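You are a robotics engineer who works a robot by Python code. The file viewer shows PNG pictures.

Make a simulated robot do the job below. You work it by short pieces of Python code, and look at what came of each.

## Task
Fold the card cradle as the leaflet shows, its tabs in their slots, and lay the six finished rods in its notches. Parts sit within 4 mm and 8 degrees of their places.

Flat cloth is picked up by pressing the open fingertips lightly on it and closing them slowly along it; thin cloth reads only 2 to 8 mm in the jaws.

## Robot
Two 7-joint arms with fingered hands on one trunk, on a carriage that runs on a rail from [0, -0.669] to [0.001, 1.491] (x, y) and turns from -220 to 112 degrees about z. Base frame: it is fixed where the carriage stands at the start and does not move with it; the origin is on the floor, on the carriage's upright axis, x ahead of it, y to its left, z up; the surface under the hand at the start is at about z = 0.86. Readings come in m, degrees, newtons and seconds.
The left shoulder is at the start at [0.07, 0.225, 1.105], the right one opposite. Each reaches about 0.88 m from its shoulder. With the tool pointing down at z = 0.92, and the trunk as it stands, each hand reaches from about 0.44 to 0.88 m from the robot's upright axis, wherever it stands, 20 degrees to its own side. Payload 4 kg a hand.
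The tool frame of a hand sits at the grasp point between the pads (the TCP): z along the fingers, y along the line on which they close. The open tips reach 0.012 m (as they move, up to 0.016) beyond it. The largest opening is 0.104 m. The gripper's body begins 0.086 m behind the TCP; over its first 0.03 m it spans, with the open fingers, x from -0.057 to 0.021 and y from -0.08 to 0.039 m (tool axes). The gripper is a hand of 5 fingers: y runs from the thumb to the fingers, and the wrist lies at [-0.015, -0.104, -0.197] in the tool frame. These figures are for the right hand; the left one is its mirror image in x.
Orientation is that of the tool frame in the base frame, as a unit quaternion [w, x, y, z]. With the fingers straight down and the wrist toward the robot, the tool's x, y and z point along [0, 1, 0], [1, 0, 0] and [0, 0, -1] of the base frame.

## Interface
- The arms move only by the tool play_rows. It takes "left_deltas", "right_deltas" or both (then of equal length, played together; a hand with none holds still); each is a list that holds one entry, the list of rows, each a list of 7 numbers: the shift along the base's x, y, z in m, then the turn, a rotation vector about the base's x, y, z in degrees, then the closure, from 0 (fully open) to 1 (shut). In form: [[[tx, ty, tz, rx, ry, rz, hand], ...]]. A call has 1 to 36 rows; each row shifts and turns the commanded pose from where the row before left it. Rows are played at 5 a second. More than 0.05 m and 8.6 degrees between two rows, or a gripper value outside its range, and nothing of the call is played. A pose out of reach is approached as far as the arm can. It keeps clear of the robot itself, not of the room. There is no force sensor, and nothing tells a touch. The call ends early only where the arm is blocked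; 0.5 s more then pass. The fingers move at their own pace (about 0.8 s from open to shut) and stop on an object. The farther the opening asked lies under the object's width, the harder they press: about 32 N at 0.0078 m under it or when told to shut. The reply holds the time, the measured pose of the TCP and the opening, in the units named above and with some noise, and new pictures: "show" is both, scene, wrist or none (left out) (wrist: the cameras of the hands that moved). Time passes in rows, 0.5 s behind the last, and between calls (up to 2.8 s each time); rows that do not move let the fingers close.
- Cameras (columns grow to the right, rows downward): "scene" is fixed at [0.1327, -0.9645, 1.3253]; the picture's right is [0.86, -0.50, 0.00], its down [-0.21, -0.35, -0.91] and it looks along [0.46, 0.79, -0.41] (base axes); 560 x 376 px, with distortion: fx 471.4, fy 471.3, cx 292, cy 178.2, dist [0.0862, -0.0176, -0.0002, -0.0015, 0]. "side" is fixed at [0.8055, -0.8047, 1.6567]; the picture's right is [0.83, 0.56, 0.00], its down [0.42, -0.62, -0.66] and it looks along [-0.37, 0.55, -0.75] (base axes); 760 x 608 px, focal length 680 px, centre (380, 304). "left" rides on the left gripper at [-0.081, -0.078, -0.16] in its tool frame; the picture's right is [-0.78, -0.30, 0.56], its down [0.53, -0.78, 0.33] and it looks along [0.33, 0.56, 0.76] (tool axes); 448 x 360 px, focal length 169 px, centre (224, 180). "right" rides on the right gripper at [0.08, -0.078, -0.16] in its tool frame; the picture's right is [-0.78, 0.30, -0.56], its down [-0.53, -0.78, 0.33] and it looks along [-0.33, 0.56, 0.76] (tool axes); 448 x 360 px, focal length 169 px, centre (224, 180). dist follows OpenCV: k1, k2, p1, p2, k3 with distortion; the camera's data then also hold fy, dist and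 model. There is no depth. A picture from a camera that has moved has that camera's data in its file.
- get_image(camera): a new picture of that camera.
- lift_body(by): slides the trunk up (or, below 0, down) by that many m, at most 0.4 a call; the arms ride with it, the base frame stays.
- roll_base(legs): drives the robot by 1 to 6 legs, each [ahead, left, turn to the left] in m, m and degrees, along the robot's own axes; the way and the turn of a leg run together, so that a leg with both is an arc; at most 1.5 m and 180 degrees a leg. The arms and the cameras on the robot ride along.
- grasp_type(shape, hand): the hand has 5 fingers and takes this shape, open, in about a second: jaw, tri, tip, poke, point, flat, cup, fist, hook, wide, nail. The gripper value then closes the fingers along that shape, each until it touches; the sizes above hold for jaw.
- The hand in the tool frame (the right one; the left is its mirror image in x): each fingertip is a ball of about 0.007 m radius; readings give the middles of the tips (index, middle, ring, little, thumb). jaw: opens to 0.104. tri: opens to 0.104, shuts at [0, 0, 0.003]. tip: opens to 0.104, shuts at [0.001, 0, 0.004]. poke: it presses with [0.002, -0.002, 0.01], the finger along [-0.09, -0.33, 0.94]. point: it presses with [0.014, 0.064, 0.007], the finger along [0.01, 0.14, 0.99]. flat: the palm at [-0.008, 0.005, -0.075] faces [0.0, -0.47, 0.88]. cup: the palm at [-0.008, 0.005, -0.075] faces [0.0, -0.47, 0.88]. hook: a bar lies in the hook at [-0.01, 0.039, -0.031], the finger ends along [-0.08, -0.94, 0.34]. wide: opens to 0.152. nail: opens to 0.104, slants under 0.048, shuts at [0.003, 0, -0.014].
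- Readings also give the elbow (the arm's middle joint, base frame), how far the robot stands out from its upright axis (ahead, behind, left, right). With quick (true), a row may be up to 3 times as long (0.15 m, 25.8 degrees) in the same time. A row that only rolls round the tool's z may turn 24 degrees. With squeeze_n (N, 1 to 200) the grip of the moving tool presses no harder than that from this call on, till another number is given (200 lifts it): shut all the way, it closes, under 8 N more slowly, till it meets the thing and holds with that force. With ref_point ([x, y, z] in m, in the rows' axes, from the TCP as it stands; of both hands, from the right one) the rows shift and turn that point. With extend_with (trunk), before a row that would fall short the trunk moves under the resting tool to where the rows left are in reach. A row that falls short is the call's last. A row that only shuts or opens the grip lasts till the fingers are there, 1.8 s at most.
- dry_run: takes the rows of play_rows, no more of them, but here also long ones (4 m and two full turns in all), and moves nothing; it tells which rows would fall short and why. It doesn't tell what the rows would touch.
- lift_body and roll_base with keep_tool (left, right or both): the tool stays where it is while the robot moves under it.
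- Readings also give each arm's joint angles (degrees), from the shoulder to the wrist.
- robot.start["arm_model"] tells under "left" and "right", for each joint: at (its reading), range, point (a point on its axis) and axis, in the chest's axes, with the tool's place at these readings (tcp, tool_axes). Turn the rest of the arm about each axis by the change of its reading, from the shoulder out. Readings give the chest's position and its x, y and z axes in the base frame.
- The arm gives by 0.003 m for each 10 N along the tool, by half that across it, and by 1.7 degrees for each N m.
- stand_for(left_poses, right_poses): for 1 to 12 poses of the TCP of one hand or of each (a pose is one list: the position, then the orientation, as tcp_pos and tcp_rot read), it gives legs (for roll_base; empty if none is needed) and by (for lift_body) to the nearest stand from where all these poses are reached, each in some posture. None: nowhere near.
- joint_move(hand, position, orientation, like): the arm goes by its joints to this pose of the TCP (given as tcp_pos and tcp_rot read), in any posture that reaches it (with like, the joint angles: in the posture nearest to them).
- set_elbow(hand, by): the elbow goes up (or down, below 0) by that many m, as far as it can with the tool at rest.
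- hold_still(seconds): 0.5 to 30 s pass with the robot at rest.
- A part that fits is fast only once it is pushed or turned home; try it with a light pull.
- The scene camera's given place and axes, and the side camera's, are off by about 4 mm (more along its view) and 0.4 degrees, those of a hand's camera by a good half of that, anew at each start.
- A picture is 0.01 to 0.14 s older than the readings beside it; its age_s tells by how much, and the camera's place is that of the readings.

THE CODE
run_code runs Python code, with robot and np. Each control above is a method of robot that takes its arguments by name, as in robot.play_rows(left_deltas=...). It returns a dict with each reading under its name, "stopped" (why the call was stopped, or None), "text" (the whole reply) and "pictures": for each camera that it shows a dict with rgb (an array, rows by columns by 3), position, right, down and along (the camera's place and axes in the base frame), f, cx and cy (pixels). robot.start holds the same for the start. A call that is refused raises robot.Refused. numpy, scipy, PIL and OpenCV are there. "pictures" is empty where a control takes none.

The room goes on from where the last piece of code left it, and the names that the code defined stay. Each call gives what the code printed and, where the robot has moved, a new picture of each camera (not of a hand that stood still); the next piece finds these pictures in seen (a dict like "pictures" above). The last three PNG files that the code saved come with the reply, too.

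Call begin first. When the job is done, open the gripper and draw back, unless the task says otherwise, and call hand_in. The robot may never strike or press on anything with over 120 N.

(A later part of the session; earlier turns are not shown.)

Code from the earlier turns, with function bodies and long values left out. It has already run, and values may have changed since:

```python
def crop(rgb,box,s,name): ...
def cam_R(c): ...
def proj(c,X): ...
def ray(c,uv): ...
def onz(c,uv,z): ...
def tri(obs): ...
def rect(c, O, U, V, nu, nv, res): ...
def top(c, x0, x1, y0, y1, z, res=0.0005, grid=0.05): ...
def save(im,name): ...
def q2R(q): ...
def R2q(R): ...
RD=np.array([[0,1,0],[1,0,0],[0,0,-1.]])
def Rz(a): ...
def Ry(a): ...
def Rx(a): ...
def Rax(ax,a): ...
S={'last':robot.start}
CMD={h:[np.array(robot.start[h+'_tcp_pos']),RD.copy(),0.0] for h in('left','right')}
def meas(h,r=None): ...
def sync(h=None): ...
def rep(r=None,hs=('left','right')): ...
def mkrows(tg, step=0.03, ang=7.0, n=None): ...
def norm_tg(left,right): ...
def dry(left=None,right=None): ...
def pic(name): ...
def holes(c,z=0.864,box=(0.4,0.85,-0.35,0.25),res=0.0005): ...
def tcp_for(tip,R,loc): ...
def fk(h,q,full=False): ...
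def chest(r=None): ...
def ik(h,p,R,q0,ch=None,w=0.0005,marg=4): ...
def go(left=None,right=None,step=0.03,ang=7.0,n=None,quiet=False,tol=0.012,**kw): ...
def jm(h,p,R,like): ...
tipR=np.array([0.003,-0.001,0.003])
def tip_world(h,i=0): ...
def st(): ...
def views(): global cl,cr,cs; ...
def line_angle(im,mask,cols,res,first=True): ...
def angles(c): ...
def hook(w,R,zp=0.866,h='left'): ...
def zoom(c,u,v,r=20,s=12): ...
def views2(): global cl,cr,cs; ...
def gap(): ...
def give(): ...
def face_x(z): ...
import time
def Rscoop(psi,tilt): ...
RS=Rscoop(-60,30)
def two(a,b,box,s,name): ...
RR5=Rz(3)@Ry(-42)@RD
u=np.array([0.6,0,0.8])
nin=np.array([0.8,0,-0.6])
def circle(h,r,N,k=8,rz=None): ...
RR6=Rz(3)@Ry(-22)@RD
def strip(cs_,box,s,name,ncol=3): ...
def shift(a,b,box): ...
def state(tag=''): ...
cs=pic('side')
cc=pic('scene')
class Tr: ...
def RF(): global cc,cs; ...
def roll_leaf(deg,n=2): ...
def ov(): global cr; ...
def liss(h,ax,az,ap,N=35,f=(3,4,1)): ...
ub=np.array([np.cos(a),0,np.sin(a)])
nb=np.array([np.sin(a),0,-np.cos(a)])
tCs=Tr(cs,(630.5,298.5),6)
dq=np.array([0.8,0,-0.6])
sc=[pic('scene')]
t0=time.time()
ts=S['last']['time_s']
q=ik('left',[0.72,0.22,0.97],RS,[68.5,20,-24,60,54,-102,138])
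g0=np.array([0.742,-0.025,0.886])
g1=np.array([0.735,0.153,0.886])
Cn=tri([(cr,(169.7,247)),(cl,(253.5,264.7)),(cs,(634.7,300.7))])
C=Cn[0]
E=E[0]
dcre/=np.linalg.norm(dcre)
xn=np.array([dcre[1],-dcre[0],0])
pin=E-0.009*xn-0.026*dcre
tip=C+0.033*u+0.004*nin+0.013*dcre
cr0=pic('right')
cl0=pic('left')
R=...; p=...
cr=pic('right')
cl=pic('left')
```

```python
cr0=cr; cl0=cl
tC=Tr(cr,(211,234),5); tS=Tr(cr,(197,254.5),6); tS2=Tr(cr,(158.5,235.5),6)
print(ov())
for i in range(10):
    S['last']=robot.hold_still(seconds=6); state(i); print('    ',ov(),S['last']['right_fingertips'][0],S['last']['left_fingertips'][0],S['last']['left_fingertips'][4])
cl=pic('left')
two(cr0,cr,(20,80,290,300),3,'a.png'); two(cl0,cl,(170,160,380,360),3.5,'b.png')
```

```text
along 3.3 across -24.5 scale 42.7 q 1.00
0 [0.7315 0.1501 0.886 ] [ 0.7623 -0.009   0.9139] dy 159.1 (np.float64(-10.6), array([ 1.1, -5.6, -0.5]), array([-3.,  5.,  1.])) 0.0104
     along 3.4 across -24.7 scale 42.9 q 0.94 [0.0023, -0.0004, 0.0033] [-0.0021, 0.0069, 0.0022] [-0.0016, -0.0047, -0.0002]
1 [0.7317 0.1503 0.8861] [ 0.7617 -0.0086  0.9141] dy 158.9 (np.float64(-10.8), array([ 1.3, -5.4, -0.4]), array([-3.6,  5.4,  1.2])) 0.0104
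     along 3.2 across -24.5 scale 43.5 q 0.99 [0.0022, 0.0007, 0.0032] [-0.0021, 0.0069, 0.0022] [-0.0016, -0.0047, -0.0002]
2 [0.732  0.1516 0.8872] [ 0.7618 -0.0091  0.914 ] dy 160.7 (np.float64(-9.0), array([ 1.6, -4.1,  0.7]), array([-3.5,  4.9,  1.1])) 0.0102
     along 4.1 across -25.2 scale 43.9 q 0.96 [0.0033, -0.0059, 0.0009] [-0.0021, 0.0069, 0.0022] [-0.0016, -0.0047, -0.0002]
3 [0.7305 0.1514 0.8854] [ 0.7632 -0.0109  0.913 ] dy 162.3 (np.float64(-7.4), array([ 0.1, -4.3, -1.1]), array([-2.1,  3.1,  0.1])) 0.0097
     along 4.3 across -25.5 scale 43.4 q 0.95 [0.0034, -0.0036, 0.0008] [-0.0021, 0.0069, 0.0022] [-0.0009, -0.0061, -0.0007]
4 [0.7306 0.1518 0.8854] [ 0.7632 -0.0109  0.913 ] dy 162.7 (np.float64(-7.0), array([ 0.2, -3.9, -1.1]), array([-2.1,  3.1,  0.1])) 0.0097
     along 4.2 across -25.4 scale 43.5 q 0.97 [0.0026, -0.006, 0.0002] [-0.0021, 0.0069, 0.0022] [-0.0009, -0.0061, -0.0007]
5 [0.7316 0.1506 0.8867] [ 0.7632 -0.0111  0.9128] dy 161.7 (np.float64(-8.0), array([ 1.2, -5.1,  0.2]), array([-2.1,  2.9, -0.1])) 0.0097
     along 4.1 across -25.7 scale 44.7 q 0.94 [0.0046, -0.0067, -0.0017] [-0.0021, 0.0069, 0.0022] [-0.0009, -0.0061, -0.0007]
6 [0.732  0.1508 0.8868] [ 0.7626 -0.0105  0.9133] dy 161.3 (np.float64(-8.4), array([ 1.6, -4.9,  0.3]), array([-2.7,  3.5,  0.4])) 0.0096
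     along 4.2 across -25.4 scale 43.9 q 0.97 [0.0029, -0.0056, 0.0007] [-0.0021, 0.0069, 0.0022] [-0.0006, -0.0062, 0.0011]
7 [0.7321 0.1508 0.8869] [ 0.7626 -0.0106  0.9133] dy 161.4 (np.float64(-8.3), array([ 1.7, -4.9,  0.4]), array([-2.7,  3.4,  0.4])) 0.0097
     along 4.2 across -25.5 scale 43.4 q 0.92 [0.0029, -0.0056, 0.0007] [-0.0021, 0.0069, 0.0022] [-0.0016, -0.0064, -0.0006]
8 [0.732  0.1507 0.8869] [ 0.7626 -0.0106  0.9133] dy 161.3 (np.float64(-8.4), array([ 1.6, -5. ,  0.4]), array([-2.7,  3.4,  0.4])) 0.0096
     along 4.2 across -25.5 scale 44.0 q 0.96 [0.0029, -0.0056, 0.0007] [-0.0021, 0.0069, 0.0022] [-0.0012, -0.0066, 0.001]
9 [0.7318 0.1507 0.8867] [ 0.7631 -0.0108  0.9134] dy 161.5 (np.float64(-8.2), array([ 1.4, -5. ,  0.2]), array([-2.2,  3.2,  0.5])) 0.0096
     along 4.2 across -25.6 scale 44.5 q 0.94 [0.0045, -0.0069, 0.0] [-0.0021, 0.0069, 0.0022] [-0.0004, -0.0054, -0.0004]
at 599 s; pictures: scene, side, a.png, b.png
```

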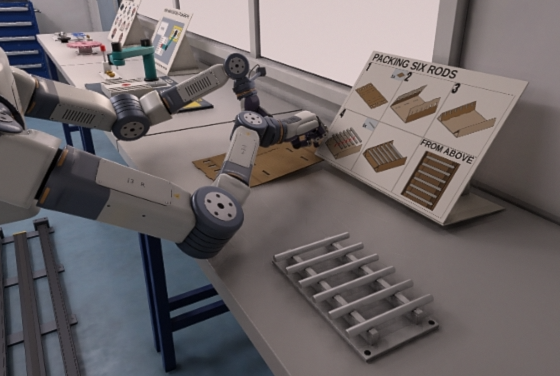

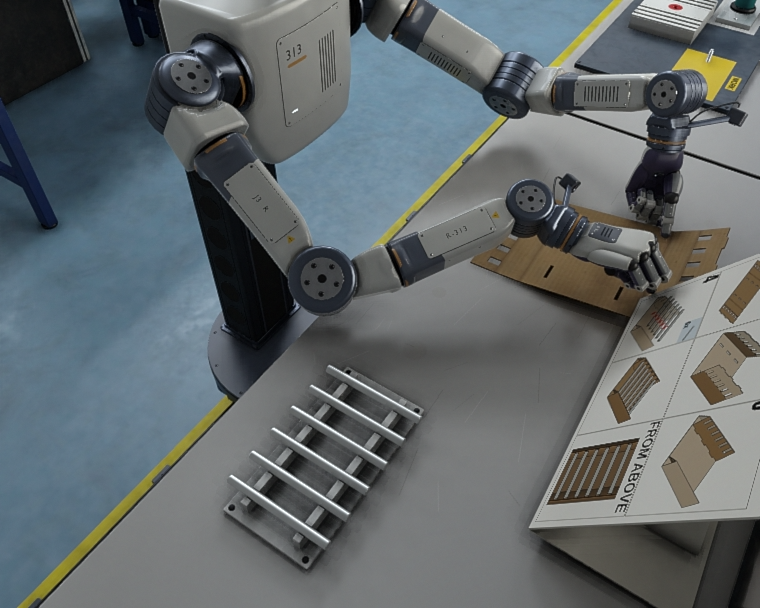

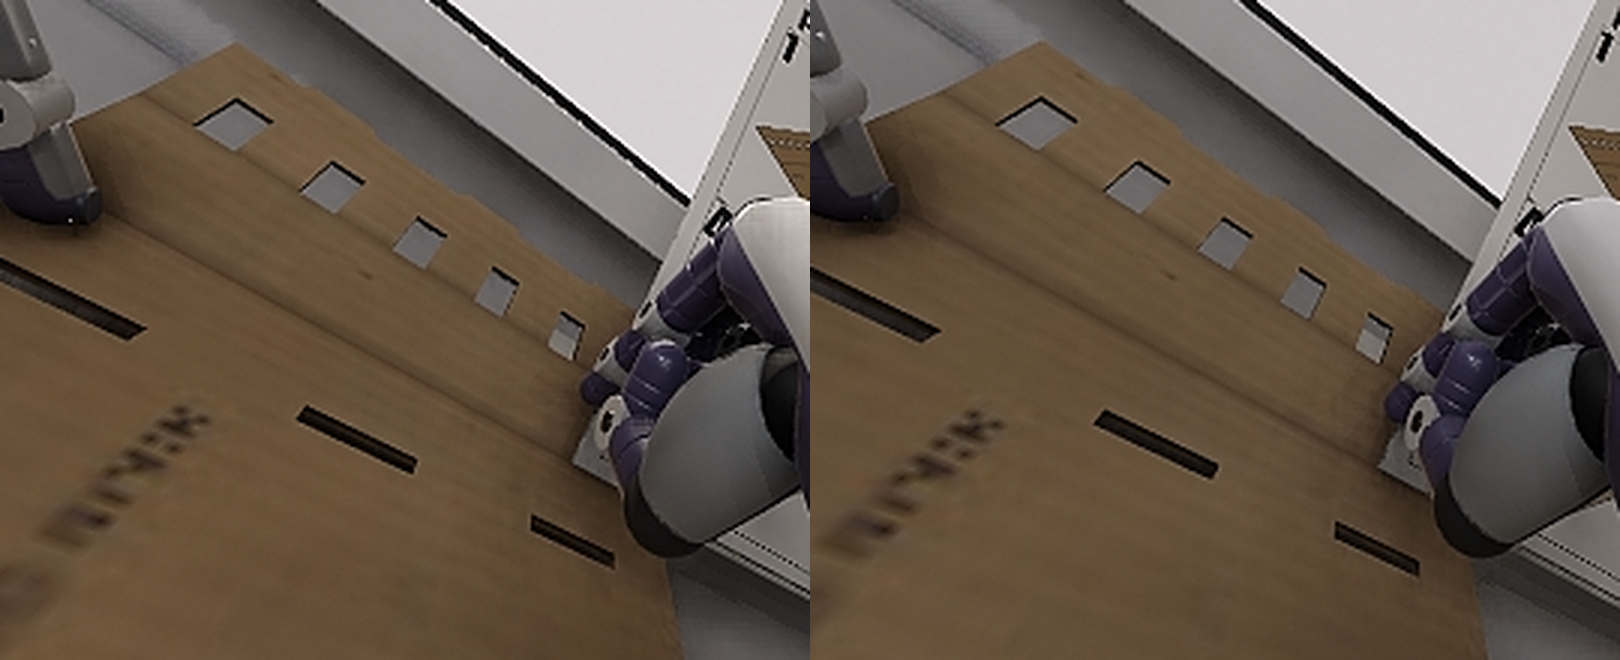

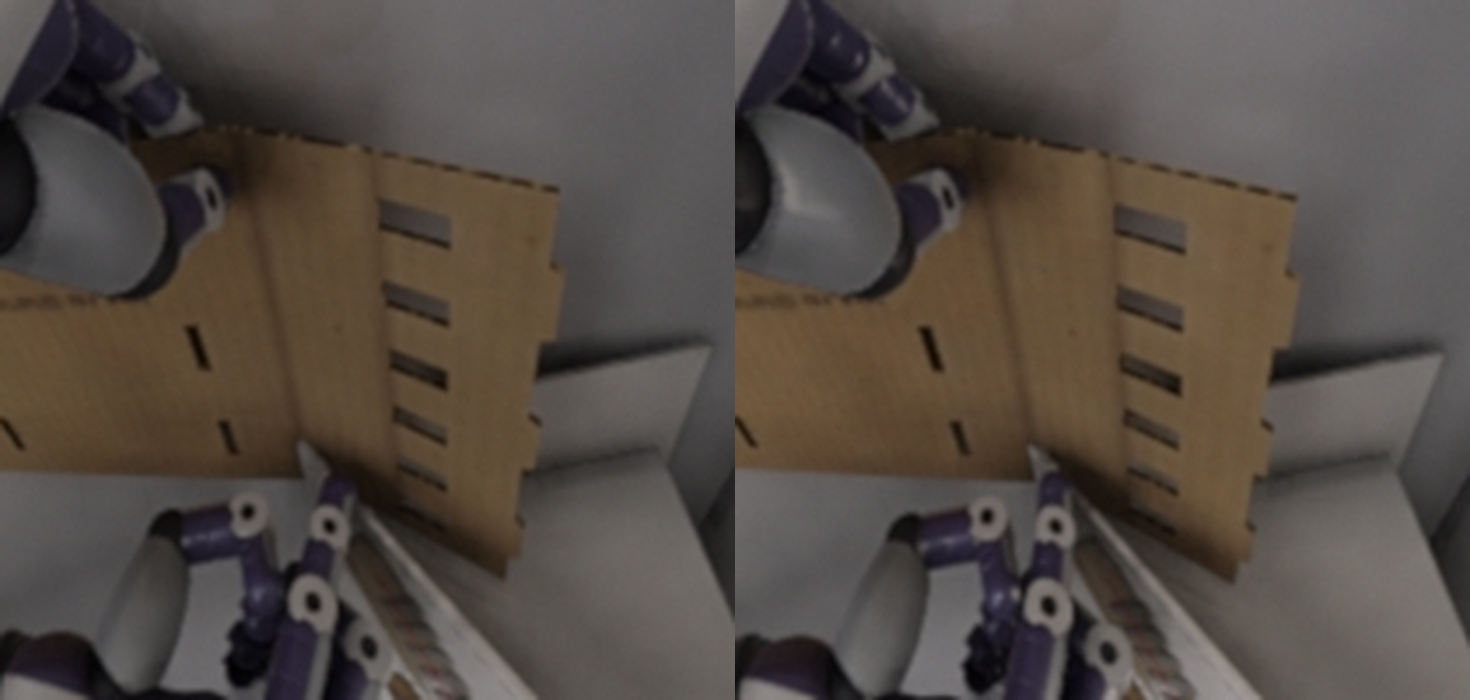

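```python
p,R,g=CMD['left']; go(left=(p-0.011*dcre,R,1),n=4,quiet=True); state('slack')
p,R,g=CMD['right']; go(right=[(p+0.008*dcre,R,0),(p+0.008*dcre-0.035*nin+[0,0,0.01],R,0)],step=0.012,quiet=True)
p,R,g=CMD['left']; go(left=(p+[0,0,0.003],R,0.76),n=5,quiet=True)
p,R,g=CMD['left']; go(left=[(p+[-0.003,0.04,0],R,0.76)],step=0.012,quiet=True)
print(RF()); cl=pic('left'); cr=pic('right')
g0=np.array([0.742,-0.012,0.886])
save(np.hstack([zoom(c,*np.round(proj(c,g0)).astype(int),20,12) for c in(cr,cl,cs)]),'a.png')
```

```text
slack [0.7325 0.1459 0.8864] [ 0.7642 -0.0153  0.912 ] dy 161.2 (np.float64(2.5), array([ 1.9,  1.2, -0.1]), array([-1.1, -1.3, -0.9])) 0.0098
[ 0.7662 -0.4387  0.8837]
at 605 s; pictures: scene, right, left, side, a.png
```

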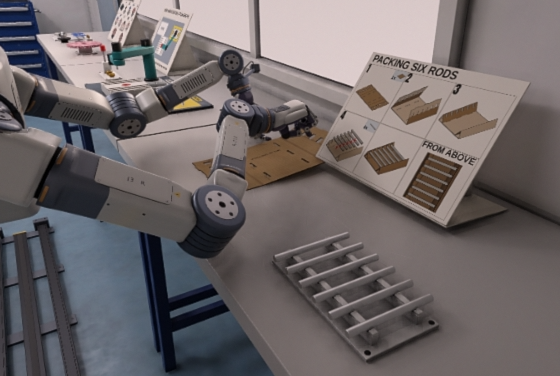

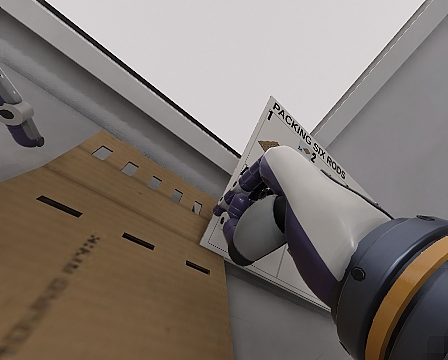

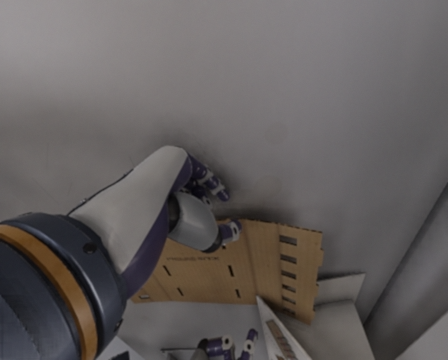

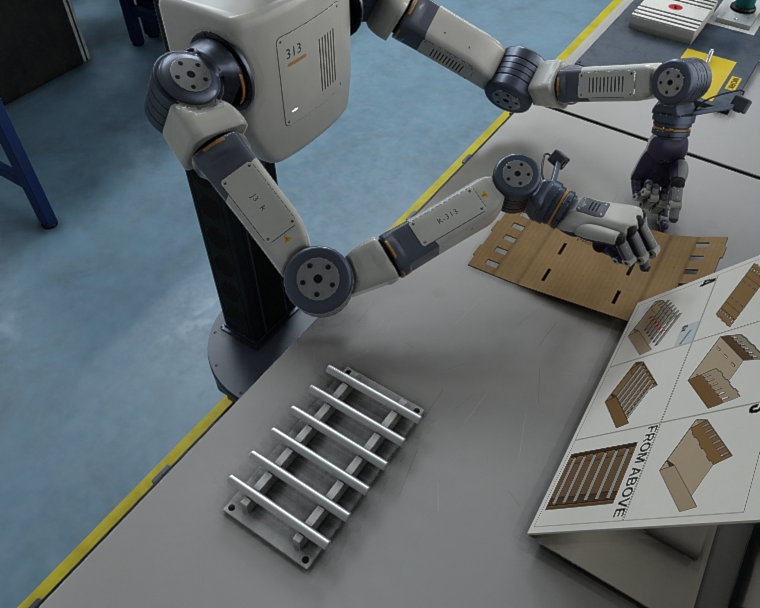

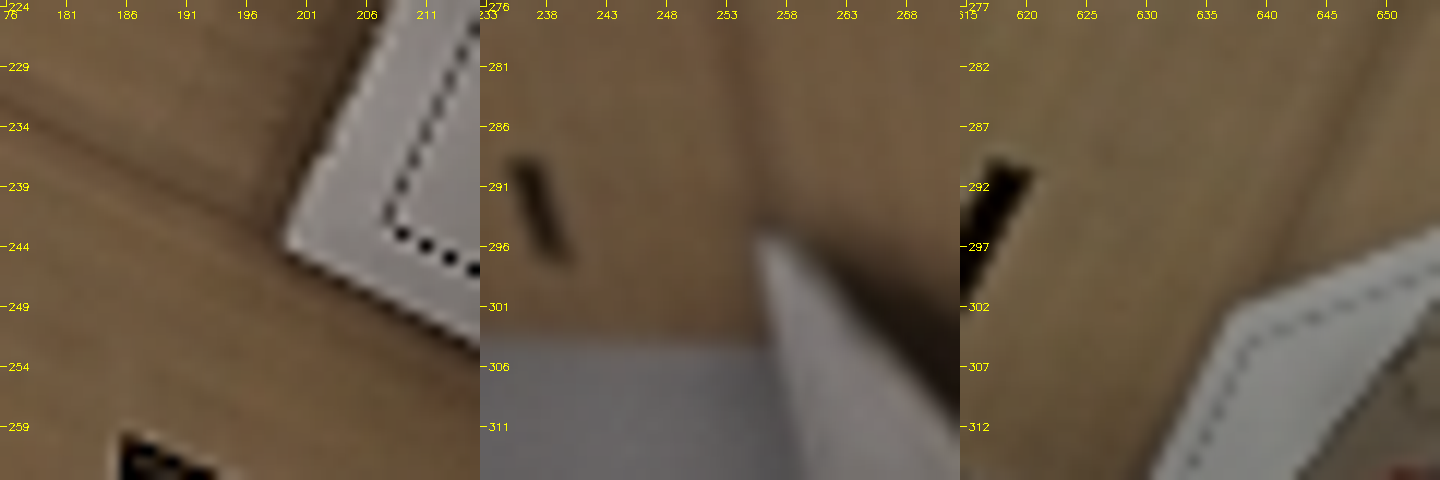

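```python
Cn=tri([(cr,(199,244)),(cl,(255.5,294.5)),(cs,(637,302.2))]); print(Cn); C=Cn[0]; rf=RF()
RR10=Rz(3)@Ry(-33)@RD
Pc=C+0.10*(rf-C)+0.06*ub; tipc=Pc-0.007*nb; dq=np.array([0.3,0,-0.954])
go(right=[(tcp_for(tipc-0.03*dq,RR10,tipR),RR10,0),(tcp_for(tipc-0.007*dq,RR10,tipR),RR10,0)],step=0.012,quiet=True)
ims=[pic('left')]
for i in range(10):
    p,R,g=CMD['right']; go(right=(p+0.0025*dq,R,0),n=2,quiet=True,tol=0.025)
    e=(meas('right')[0]-CMD['right'][0])*1000
    print(i,np.round(tip_world('right'),4),np.round(e,1),round(e@dq,1),RF()); ims.append(pic('left'))
    if e@dq<-7: break
strip([ims[k] for k in np.linspace(0,len(ims)-1,6).astype(int)],(190,180,370,360),2.9,'a.png')
```

```text
(array([ 0.74697601, -0.01698064,  0.88279531]), [array([-0.7,  0.5]), array([0.6, 0.6]), array([-0.4, -0.1])])
0 [ 0.7774 -0.0597  0.9399] [-1.1 -0.5  0.3] -0.6 [ 0.7663 -0.4388  0.8837]
1 [ 0.7786 -0.0603  0.9376] [-0.6 -1.1  0.4] -0.5 [ 0.7663 -0.4388  0.8837]
2 [ 0.7792 -0.0587  0.934 ] [-0.8  0.5 -0.9] 0.6 [ 0.7704 -0.4373  0.8845]
3 [ 0.7791 -0.0594  0.9314] [-1.6 -0.2 -1.1] 0.5 [ 0.7705 -0.4374  0.8842]
4 [ 0.7795 -0.059   0.9297] [-2.   0.2 -0.4] -0.2 [ 0.7704 -0.4386  0.8884]
5 [ 0.7814 -0.06    0.9269] [-0.8 -0.8 -0.8] 0.5 [ 0.7746 -0.4358  0.8842]
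6 [ 0.7826 -0.0596  0.9252] [-0.4 -0.4 -0.1] 0.0 [ 0.7746 -0.4357  0.8841]
7 [ 0.7839 -0.0598  0.9221] [ 0.2 -0.6 -0.8] 0.9 [ 0.778  -0.4341  0.8841]
8 [ 0.7831 -0.0592  0.9203] [-1.4 -0.  -0.2] -0.2 [ 0.778  -0.4341  0.884 ]
9 [ 0.7832 -0.0585  0.9175] [-2.   0.7 -0.7] 0.0 [ 0.7776 -0.4336  0.8825]
at 615 s; pictures: scene, right, side, a.png
```

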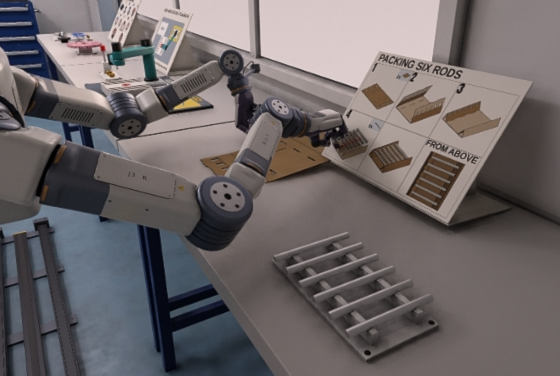

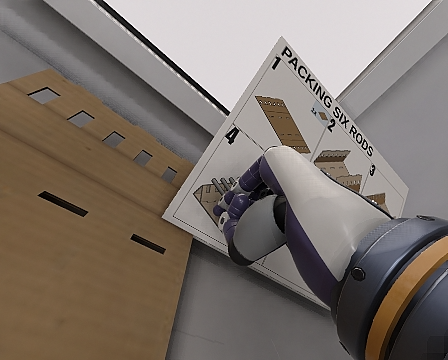

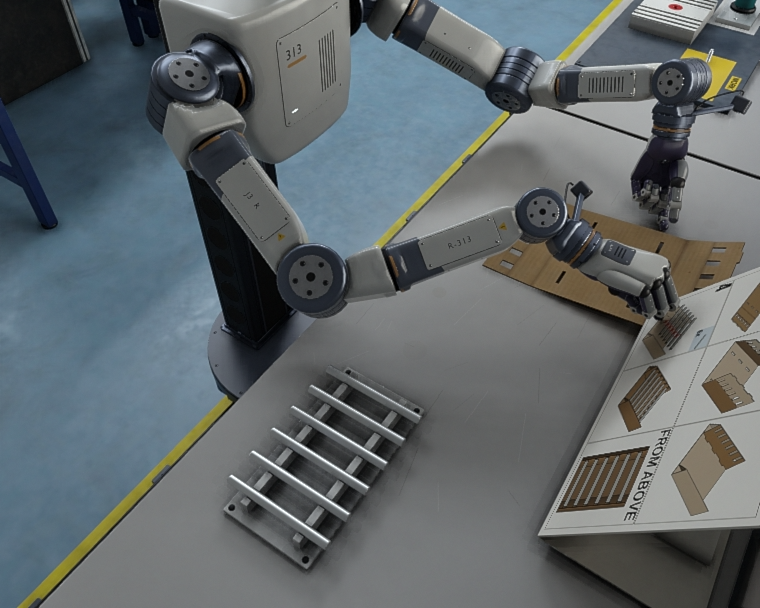

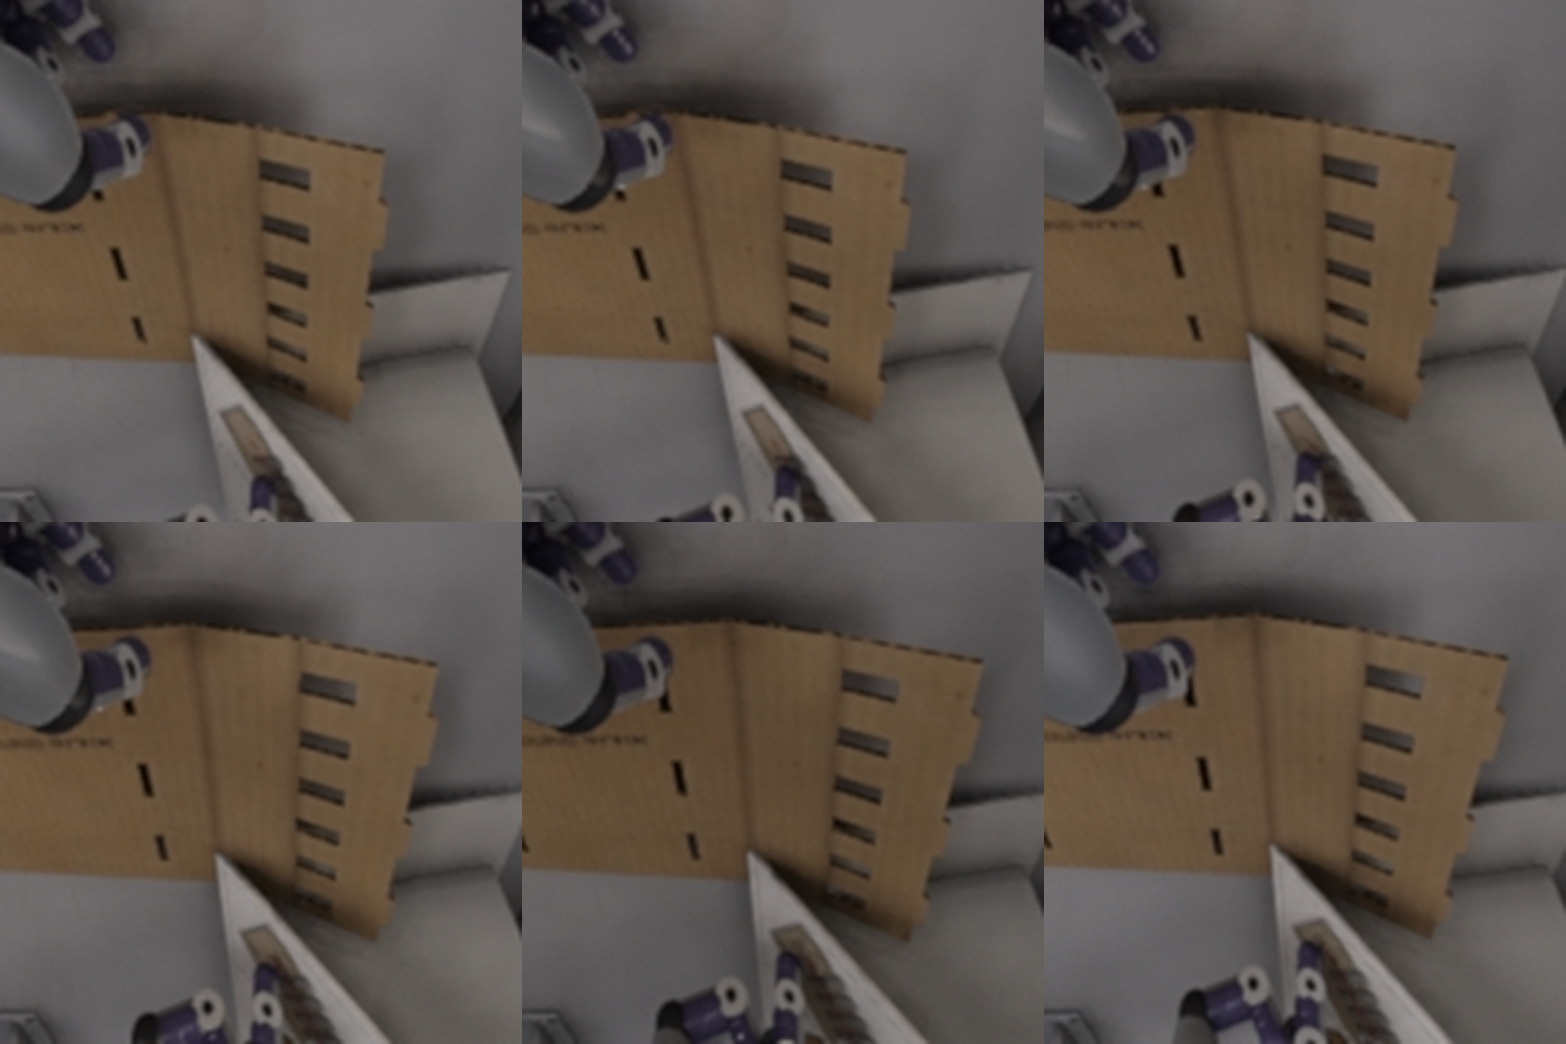

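```python
p,R,g=CMD['right']; go(right=[(p+[-0.03,0,0.03],R,0),(tcp_for([0.60,-0.15,0.96],RR6,tipR),RR6,0)],step=0.025,quiet=True)
print(RF()); save(top(cs,0.4,0.9,-0.2,0.3,0.863,0.0005),'a.png'); print(holes(cs,0.863,(0.45,0.66,-0.12,0.2)))
```

```text
[ 0.7777 -0.4339  0.8842]
[[ 6.24073810e-01 -1.18130952e-02  1.05000000e+02  8.09083272e+00]
 [ 6.22670823e-01  5.93017456e-02  1.00250000e+02  8.29033750e+00]
 [ 6.21358354e-01  1.30313559e-01  1.03250000e+02  7.76761684e+00]
 [ 5.36459524e-01  1.03851905e-01  2.62500000e+02  1.55601317e+00]
 [ 5.35704819e-01  1.38899598e-01  2.49000000e+02  1.60648615e+00]]
at 618 s; pictures: scene, right, side, a.png
```

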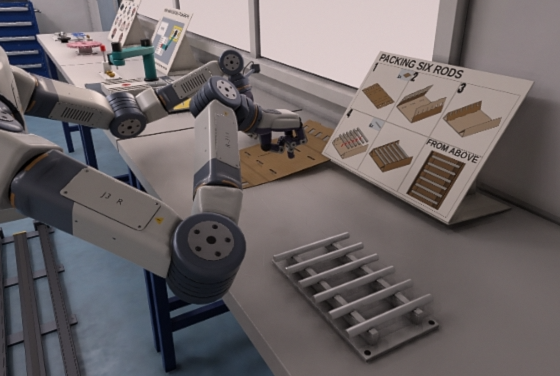

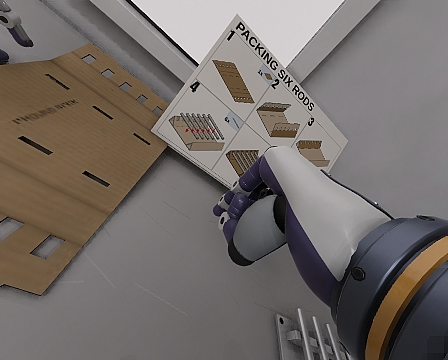

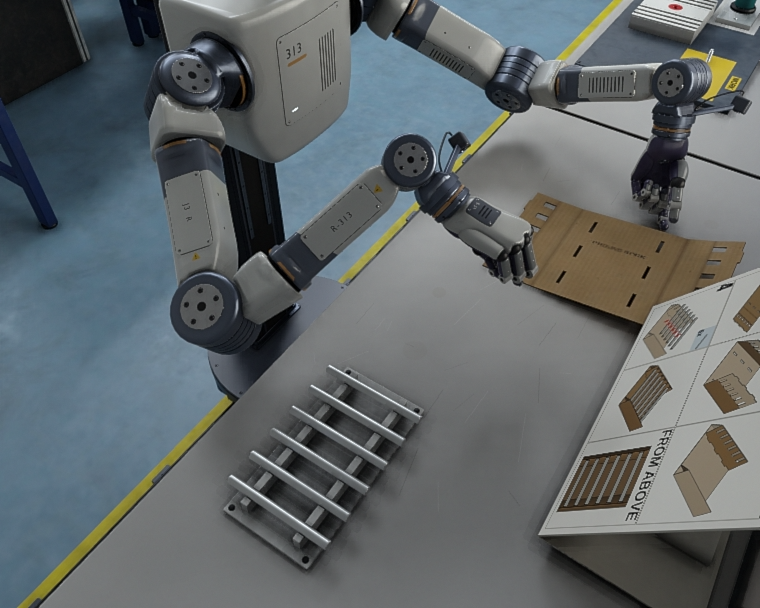

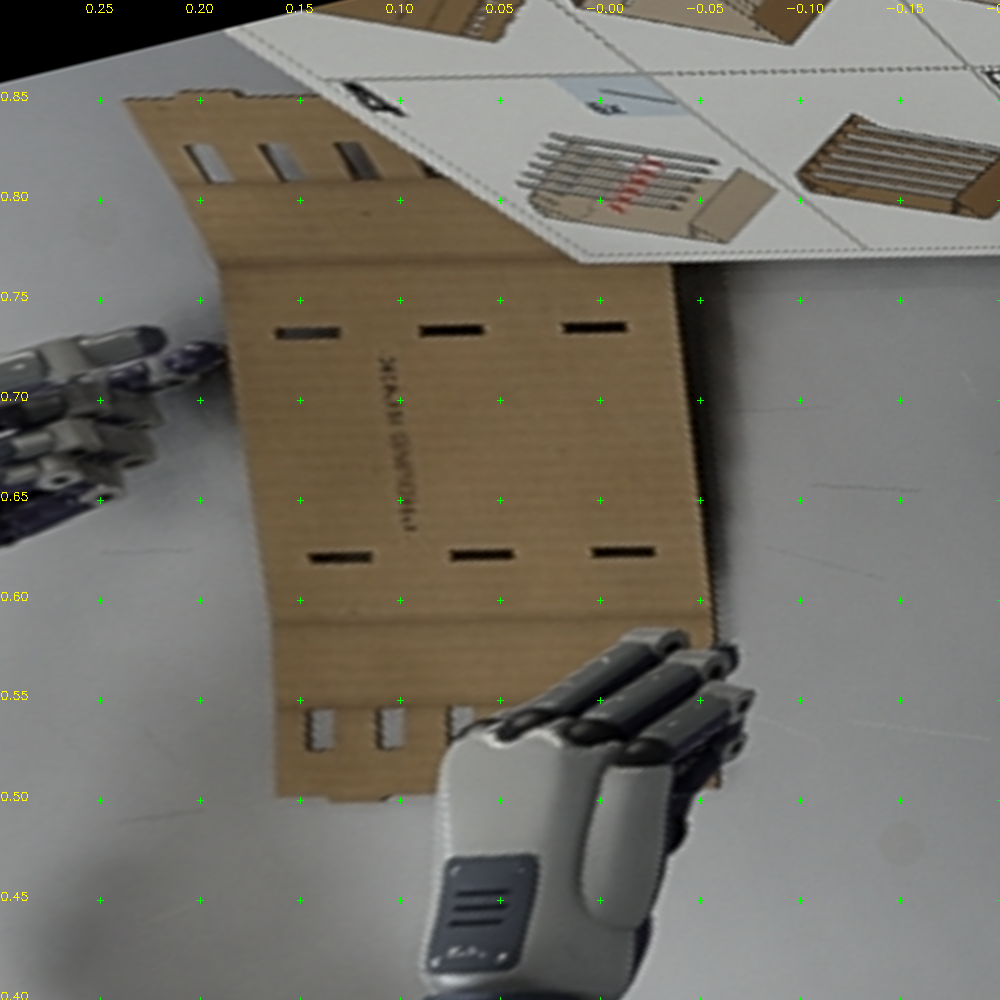

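```python
RR11=Rz(20)@Ry(-15)@RD
cl=pic('left'); tF=Tr(cl,(190+(1507-1044)/2.9,180+(657-522)/2.9),6); tE=Tr(cl,(190+(1205-1044)/2.9,180+(774-522)/2.9),7)
def flap():
    global cl
    cl=pic('left'); return np.round(tF(cl,10),1),np.round(tE(cl,10),1)
print(flap()); ims=[cl]
for xy in [(0.568,-0.02),(0.598,-0.02)]:
    go(right=(tcp_for([*xy,0.882],RR11,tipR),RR11,0),step=0.02,quiet=True)
    for z in (0.874,0.871,0.869,0.867,0.864):
        go(right=(tcp_for([*xy,z],RR11,tipR),RR11,0),n=2,quiet=True)
        print(xy,z,np.round(tip_world('right'),4),np.round((meas('right')[0]-CMD['right'][0])*1000,1),flap())
    ims.append(cl)
    go(right=(tcp_for([*xy,0.884],RR11,tipR),RR11,0),n=3,quiet=True); print('up',flap()); ims.append(cl)
strip(ims,(190,180,370,360),2.9,'a.png')
```

```text
(array([349.9, 226.6]), array([245.5, 267.3]))
(0.568, -0.02) 0.874 [ 0.567  -0.0212  0.8732] [-1.6 -1.3 -0.8] (array([349.9, 226.6]), array([245.6, 267.3]))
(0.568, -0.02) 0.871 [ 0.5687 -0.02    0.8715] [ 0.1 -0.1  0.5] (array([349.3, 226.3]), array([245.6, 267.2]))
(0.568, -0.02) 0.869 [ 0.5692 -0.0191  0.8708] [0.6 0.8 1.8] (array([349.2, 226.3]), array([245.6, 267.1]))
(0.568, -0.02) 0.867 [ 0.5699 -0.0192  0.8705] [0.3 1.3 3.6] (array([348.8, 225.5]), array([245.9, 265.7]))
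(0.568, -0.02) 0.864 [ 0.5683 -0.0209  0.8694] [-1.3 -0.4  5.5] (array([349.7, 224.7]), array([246.2, 264.8]))
up (array([350. , 226.2]), array([245.9, 266.8]))
(0.598, -0.02) 0.874 [ 0.5989 -0.0219  0.8735] [-0.7 -1.4 -0.4] (array([350. , 226.3]), array([245.9, 266.8]))
(0.598, -0.02) 0.871 [ 0.5996 -0.0214  0.8713] [-0.  -0.9  0.4] (array([349.9, 226.4]), array([245.9, 266.9]))
(0.598, -0.02) 0.869 [ 0.5996 -0.021   0.8715] [-0.  -0.5  2.6] (array([353.4, 233.9]), array([244.5, 270.7]))
(0.598, -0.02) 0.867 [ 0.5986 -0.021   0.8709] [-1.  -0.5  4. ] (array([353.1, 234.8]), array([244.9, 270. ]))
(0.598, -0.02) 0.864 [ 0.5989 -0.0203  0.8717] [-1.3 -0.4  6.6] (array([351.1, 232.1]), array([245.3, 266.5]))
up (array([347.2, 224.9]), array([244.3, 264.8]))
at 631 s; pictures: scene, right, side, a.png
```

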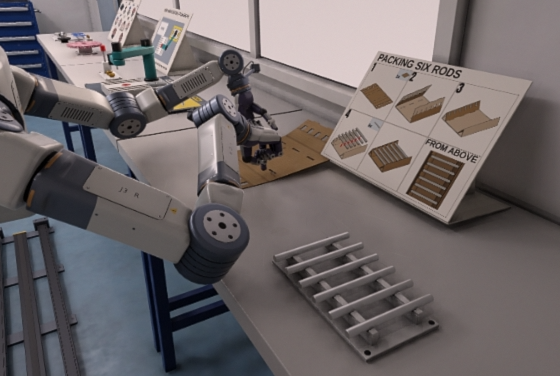

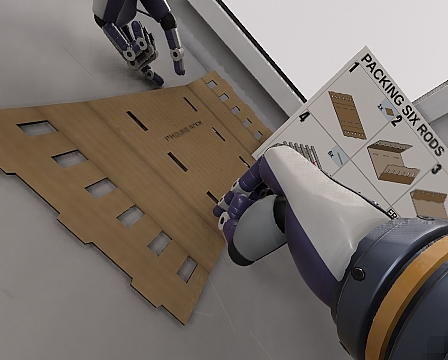

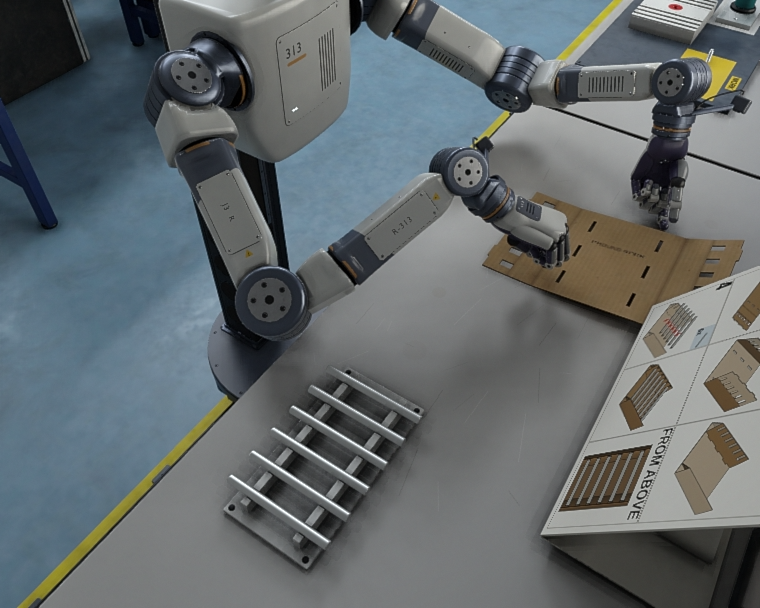

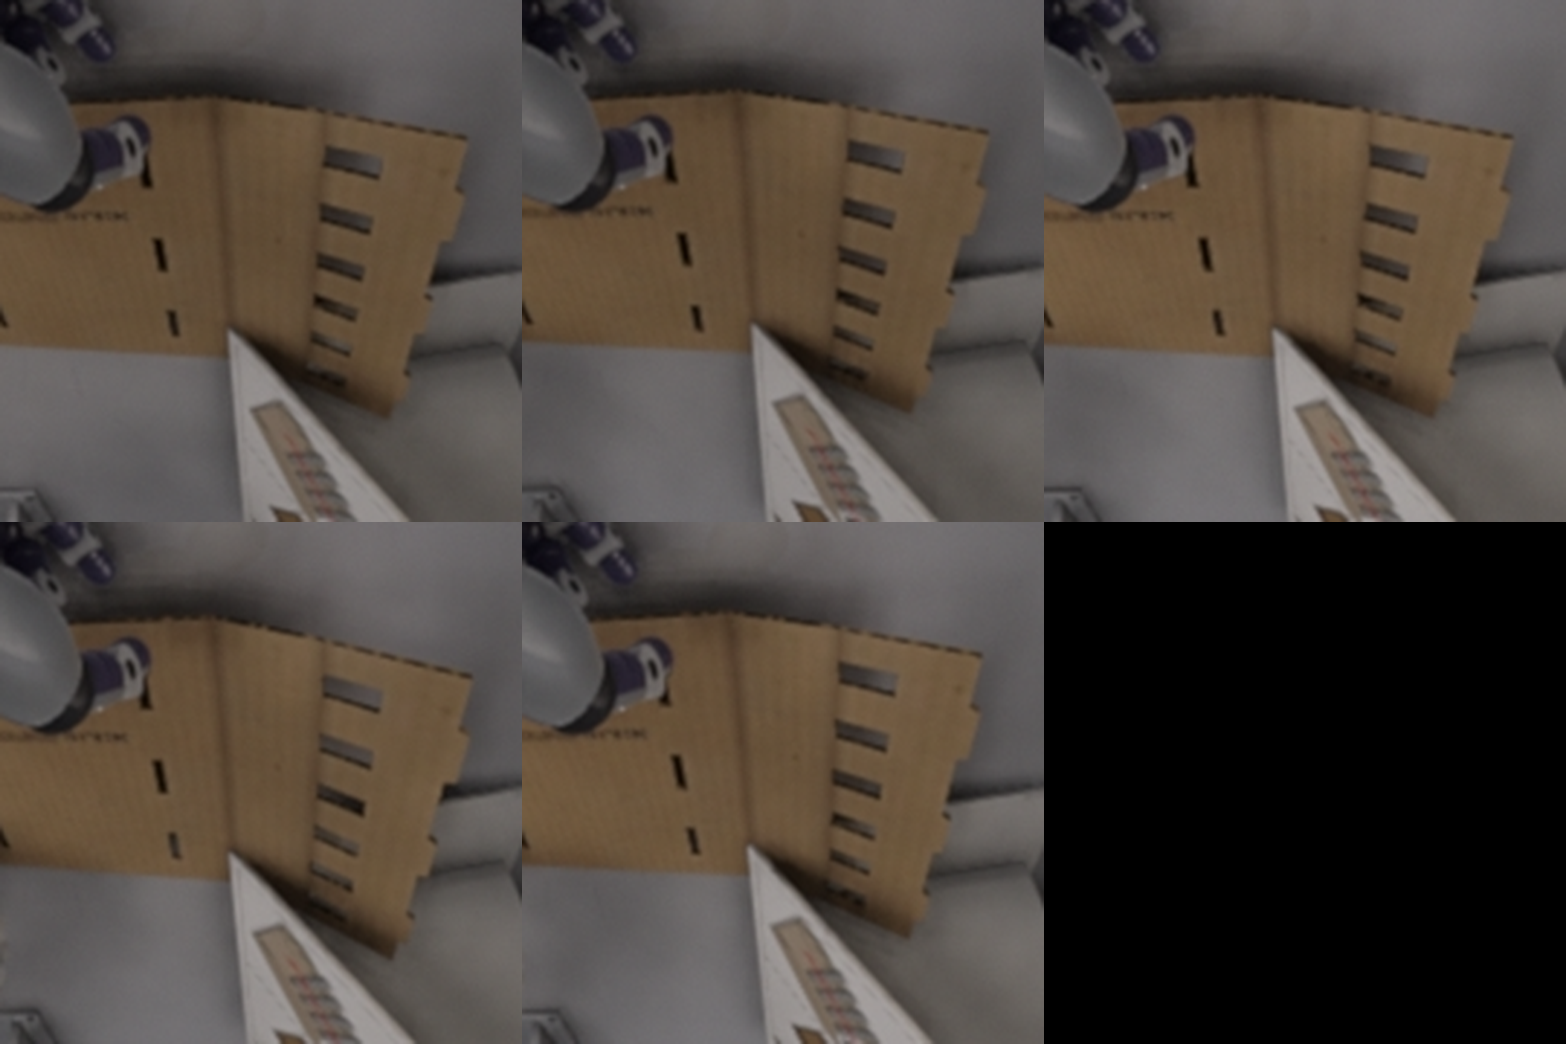

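```python
go(right=[(tcp_for([0.62,-0.04,0.95],RR11,tipR),RR11,0),(tcp_for([0.755,-0.01,0.96],RR5,tipR),RR5,0)],step=0.025,quiet=True)
p,R,g=CMD['left']; go(left=(p+[0.0,0.02,0.03],R,g),quiet=True)
print(RF()); cl=pic('left'); cr=pic('right')
G=[np.array([0.768,-0.012,0.884]),np.array([0.767,0.166,0.884]),np.array([0.846,0.166,0.92])]
save(np.vstack([np.hstack([zoom(c,*np.round(proj(c,g)).astype(int),16,11) for c in(cr,cl,cs)]) for g in G]),'a.png')
```

```text
[ 0.7798 -0.4313  0.8841]
at 634 s; pictures: scene, right, left, side, a.png
```

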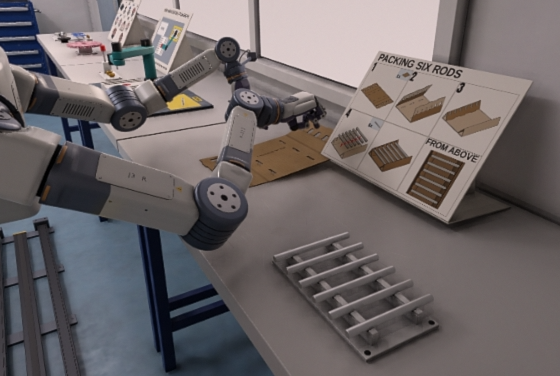

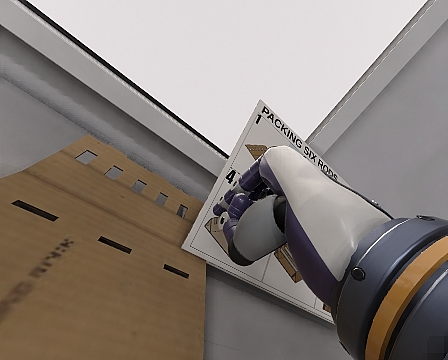

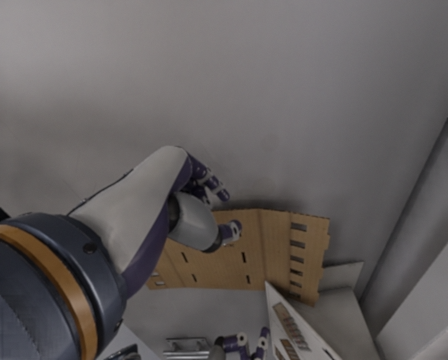

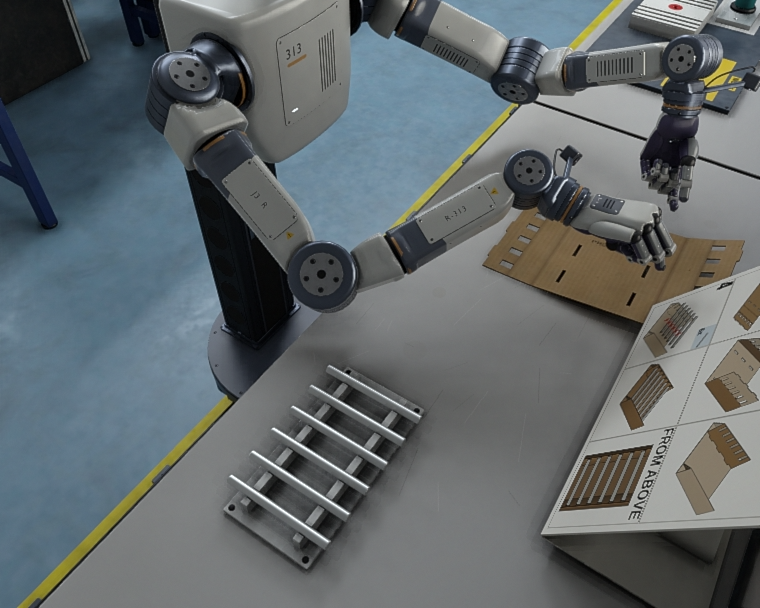

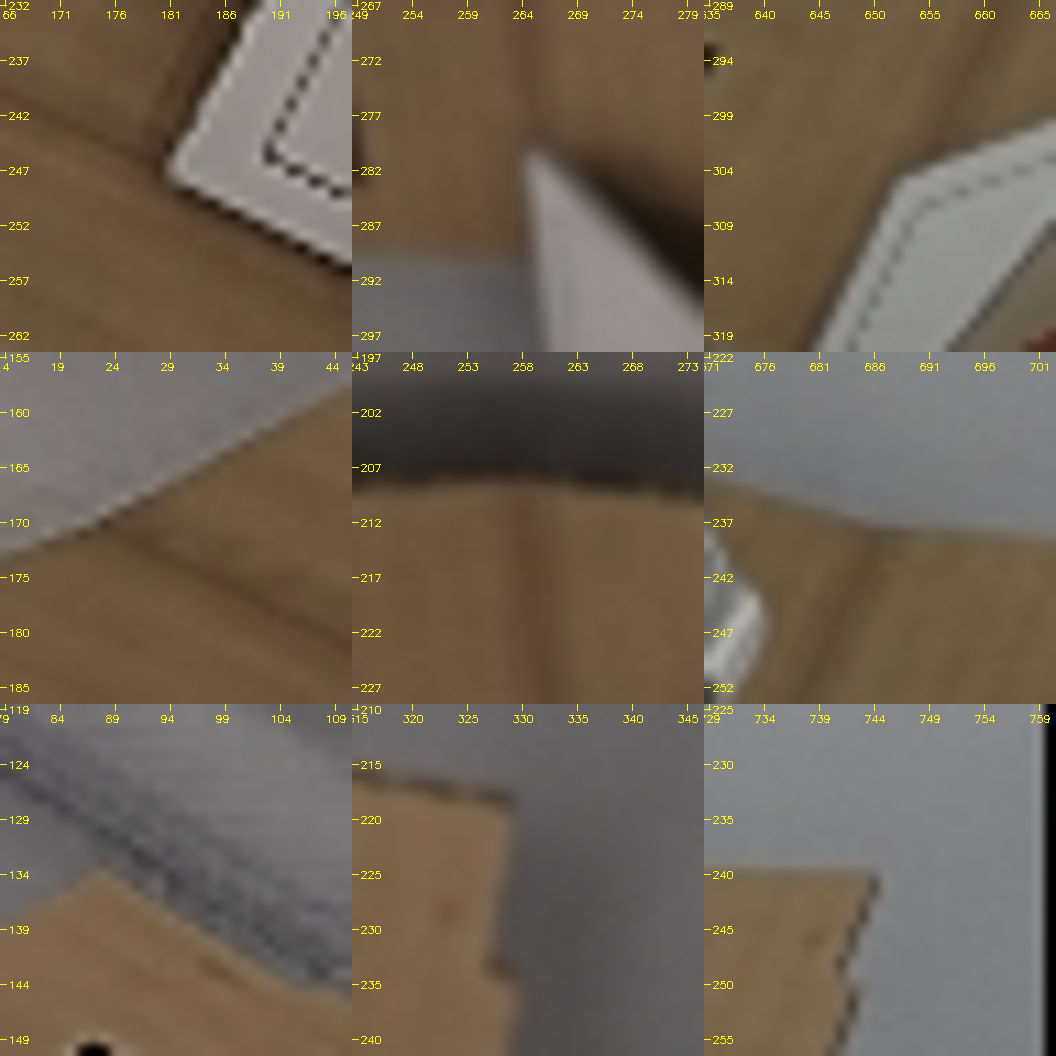

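```python
Cn=tri([(cr,(180.5,247.3)),(cl,(264.3,279.7)),(cs,(652.3,304.7))]); En=tri([(cr,(22.5,170.5)),(cl,(258,208.3)),(cs,(686,237.2))]); Fn=tri([(cr,(87.7,133.5)),(cl,(329.5,218.7)),(cs,(744.3,239.5))])
print(Cn,En,Fn); C,E,Fc=Cn[0],En[0],Fn[0]
dcre=(E-C); print(np.linalg.norm(dcre)); dcre[2]=0; dcre/=np.linalg.norm(dcre); w=(Fc-E); print(np.linalg.norm(w)); w/=np.linalg.norm(w); print(w)
nw=np.cross(w,dcre); print(nw)
RW=Ry(-24)@Rscoop(-66,18)
pin=Fc-0.014*w-0.017*dcre-0.0012*nw; tcp=pin-0.003*RW[:,2]
print(ik('left',tcp,RW,S['last']['left_joint angles']))
dry(left=[(tcp+0.045*dcre,RW,0.76),(tcp,RW,0.76),(tcp+0.06*dcre,RW,0.76)])
go(left=(tcp+0.04*dcre,RW,0.76),step=0.02)
go(left=(tcp,RW,0.76),step=0.008)
cl=pic('left'); crop(cl['rgb'],(130,120,380,360),4,'b.png'); cs=pic('side'); crop(cs['rgb'],(600,130,760,330),5,'a.png')
```

```text
(array([ 0.76857543, -0.00870016,  0.88225788]), [array([-1.2,  0.7]), array([0.5, 1. ]), array([-0. ,  0.2])]) (array([0.76572746, 0.17126715, 0.88091892]), [array([-0.9,  0.3]), array([-0.5,  0.4]), array([0.8, 0.2])]) (array([0.84506657, 0.17385127, 0.91614092]), [array([-0.4,  0.5]), array([0.1, 0.4]), array([ 0.4, -0.2])])
0.17999482387457694
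0.08684447094608636
[0.91357705 0.0297557  0.40557561]
[-0.40552483 -0.0064174   0.9139335 ]
(array([ 64.2,  12.4, -16.8,  39.6,  55.4, -65.9, 103.6]), np.float64(0.0), np.float64(0.0), array([0.379, 0.292, 0.978]))
every row is in reach
left fingertips at the last pose, as now bent (base frame): [[0.838, 0.221, 0.891], [0.8, 0.256, 0.917], [0.782, 0.255, 0.914], [0.769, 0.256, 0.912], [0.827, 0.211, 0.928]]
left p [0.8304 0.1985 0.91  ] err mm [-0.6 -0.5  0.3] rot err [-0.1  0.3 -0.1] w 0.0262 q [66.0, 15.1, -15.9, 35.5, 58.2, -67.1, 98.8] elb [0.3782, 0.3091, 0.9891]
t 635.9 stopped None chest [-0.0006, 0.0003, 1.1054]
left p [0.8318 0.16   0.9096] err mm [ 0.2  0.9 -0.1] rot err [-0.   0.3  0.2] w 0.0262 q [64.7, 12.4, -17.2, 38.9, 55.6, -65.9, 103.7] elb [0.3776, 0.295, 0.9787]
t 637.3 stopped None chest [-0.0005, 0.0002, 1.1054]
at 637 s; pictures: scene, left, side, b.png, a.png
```

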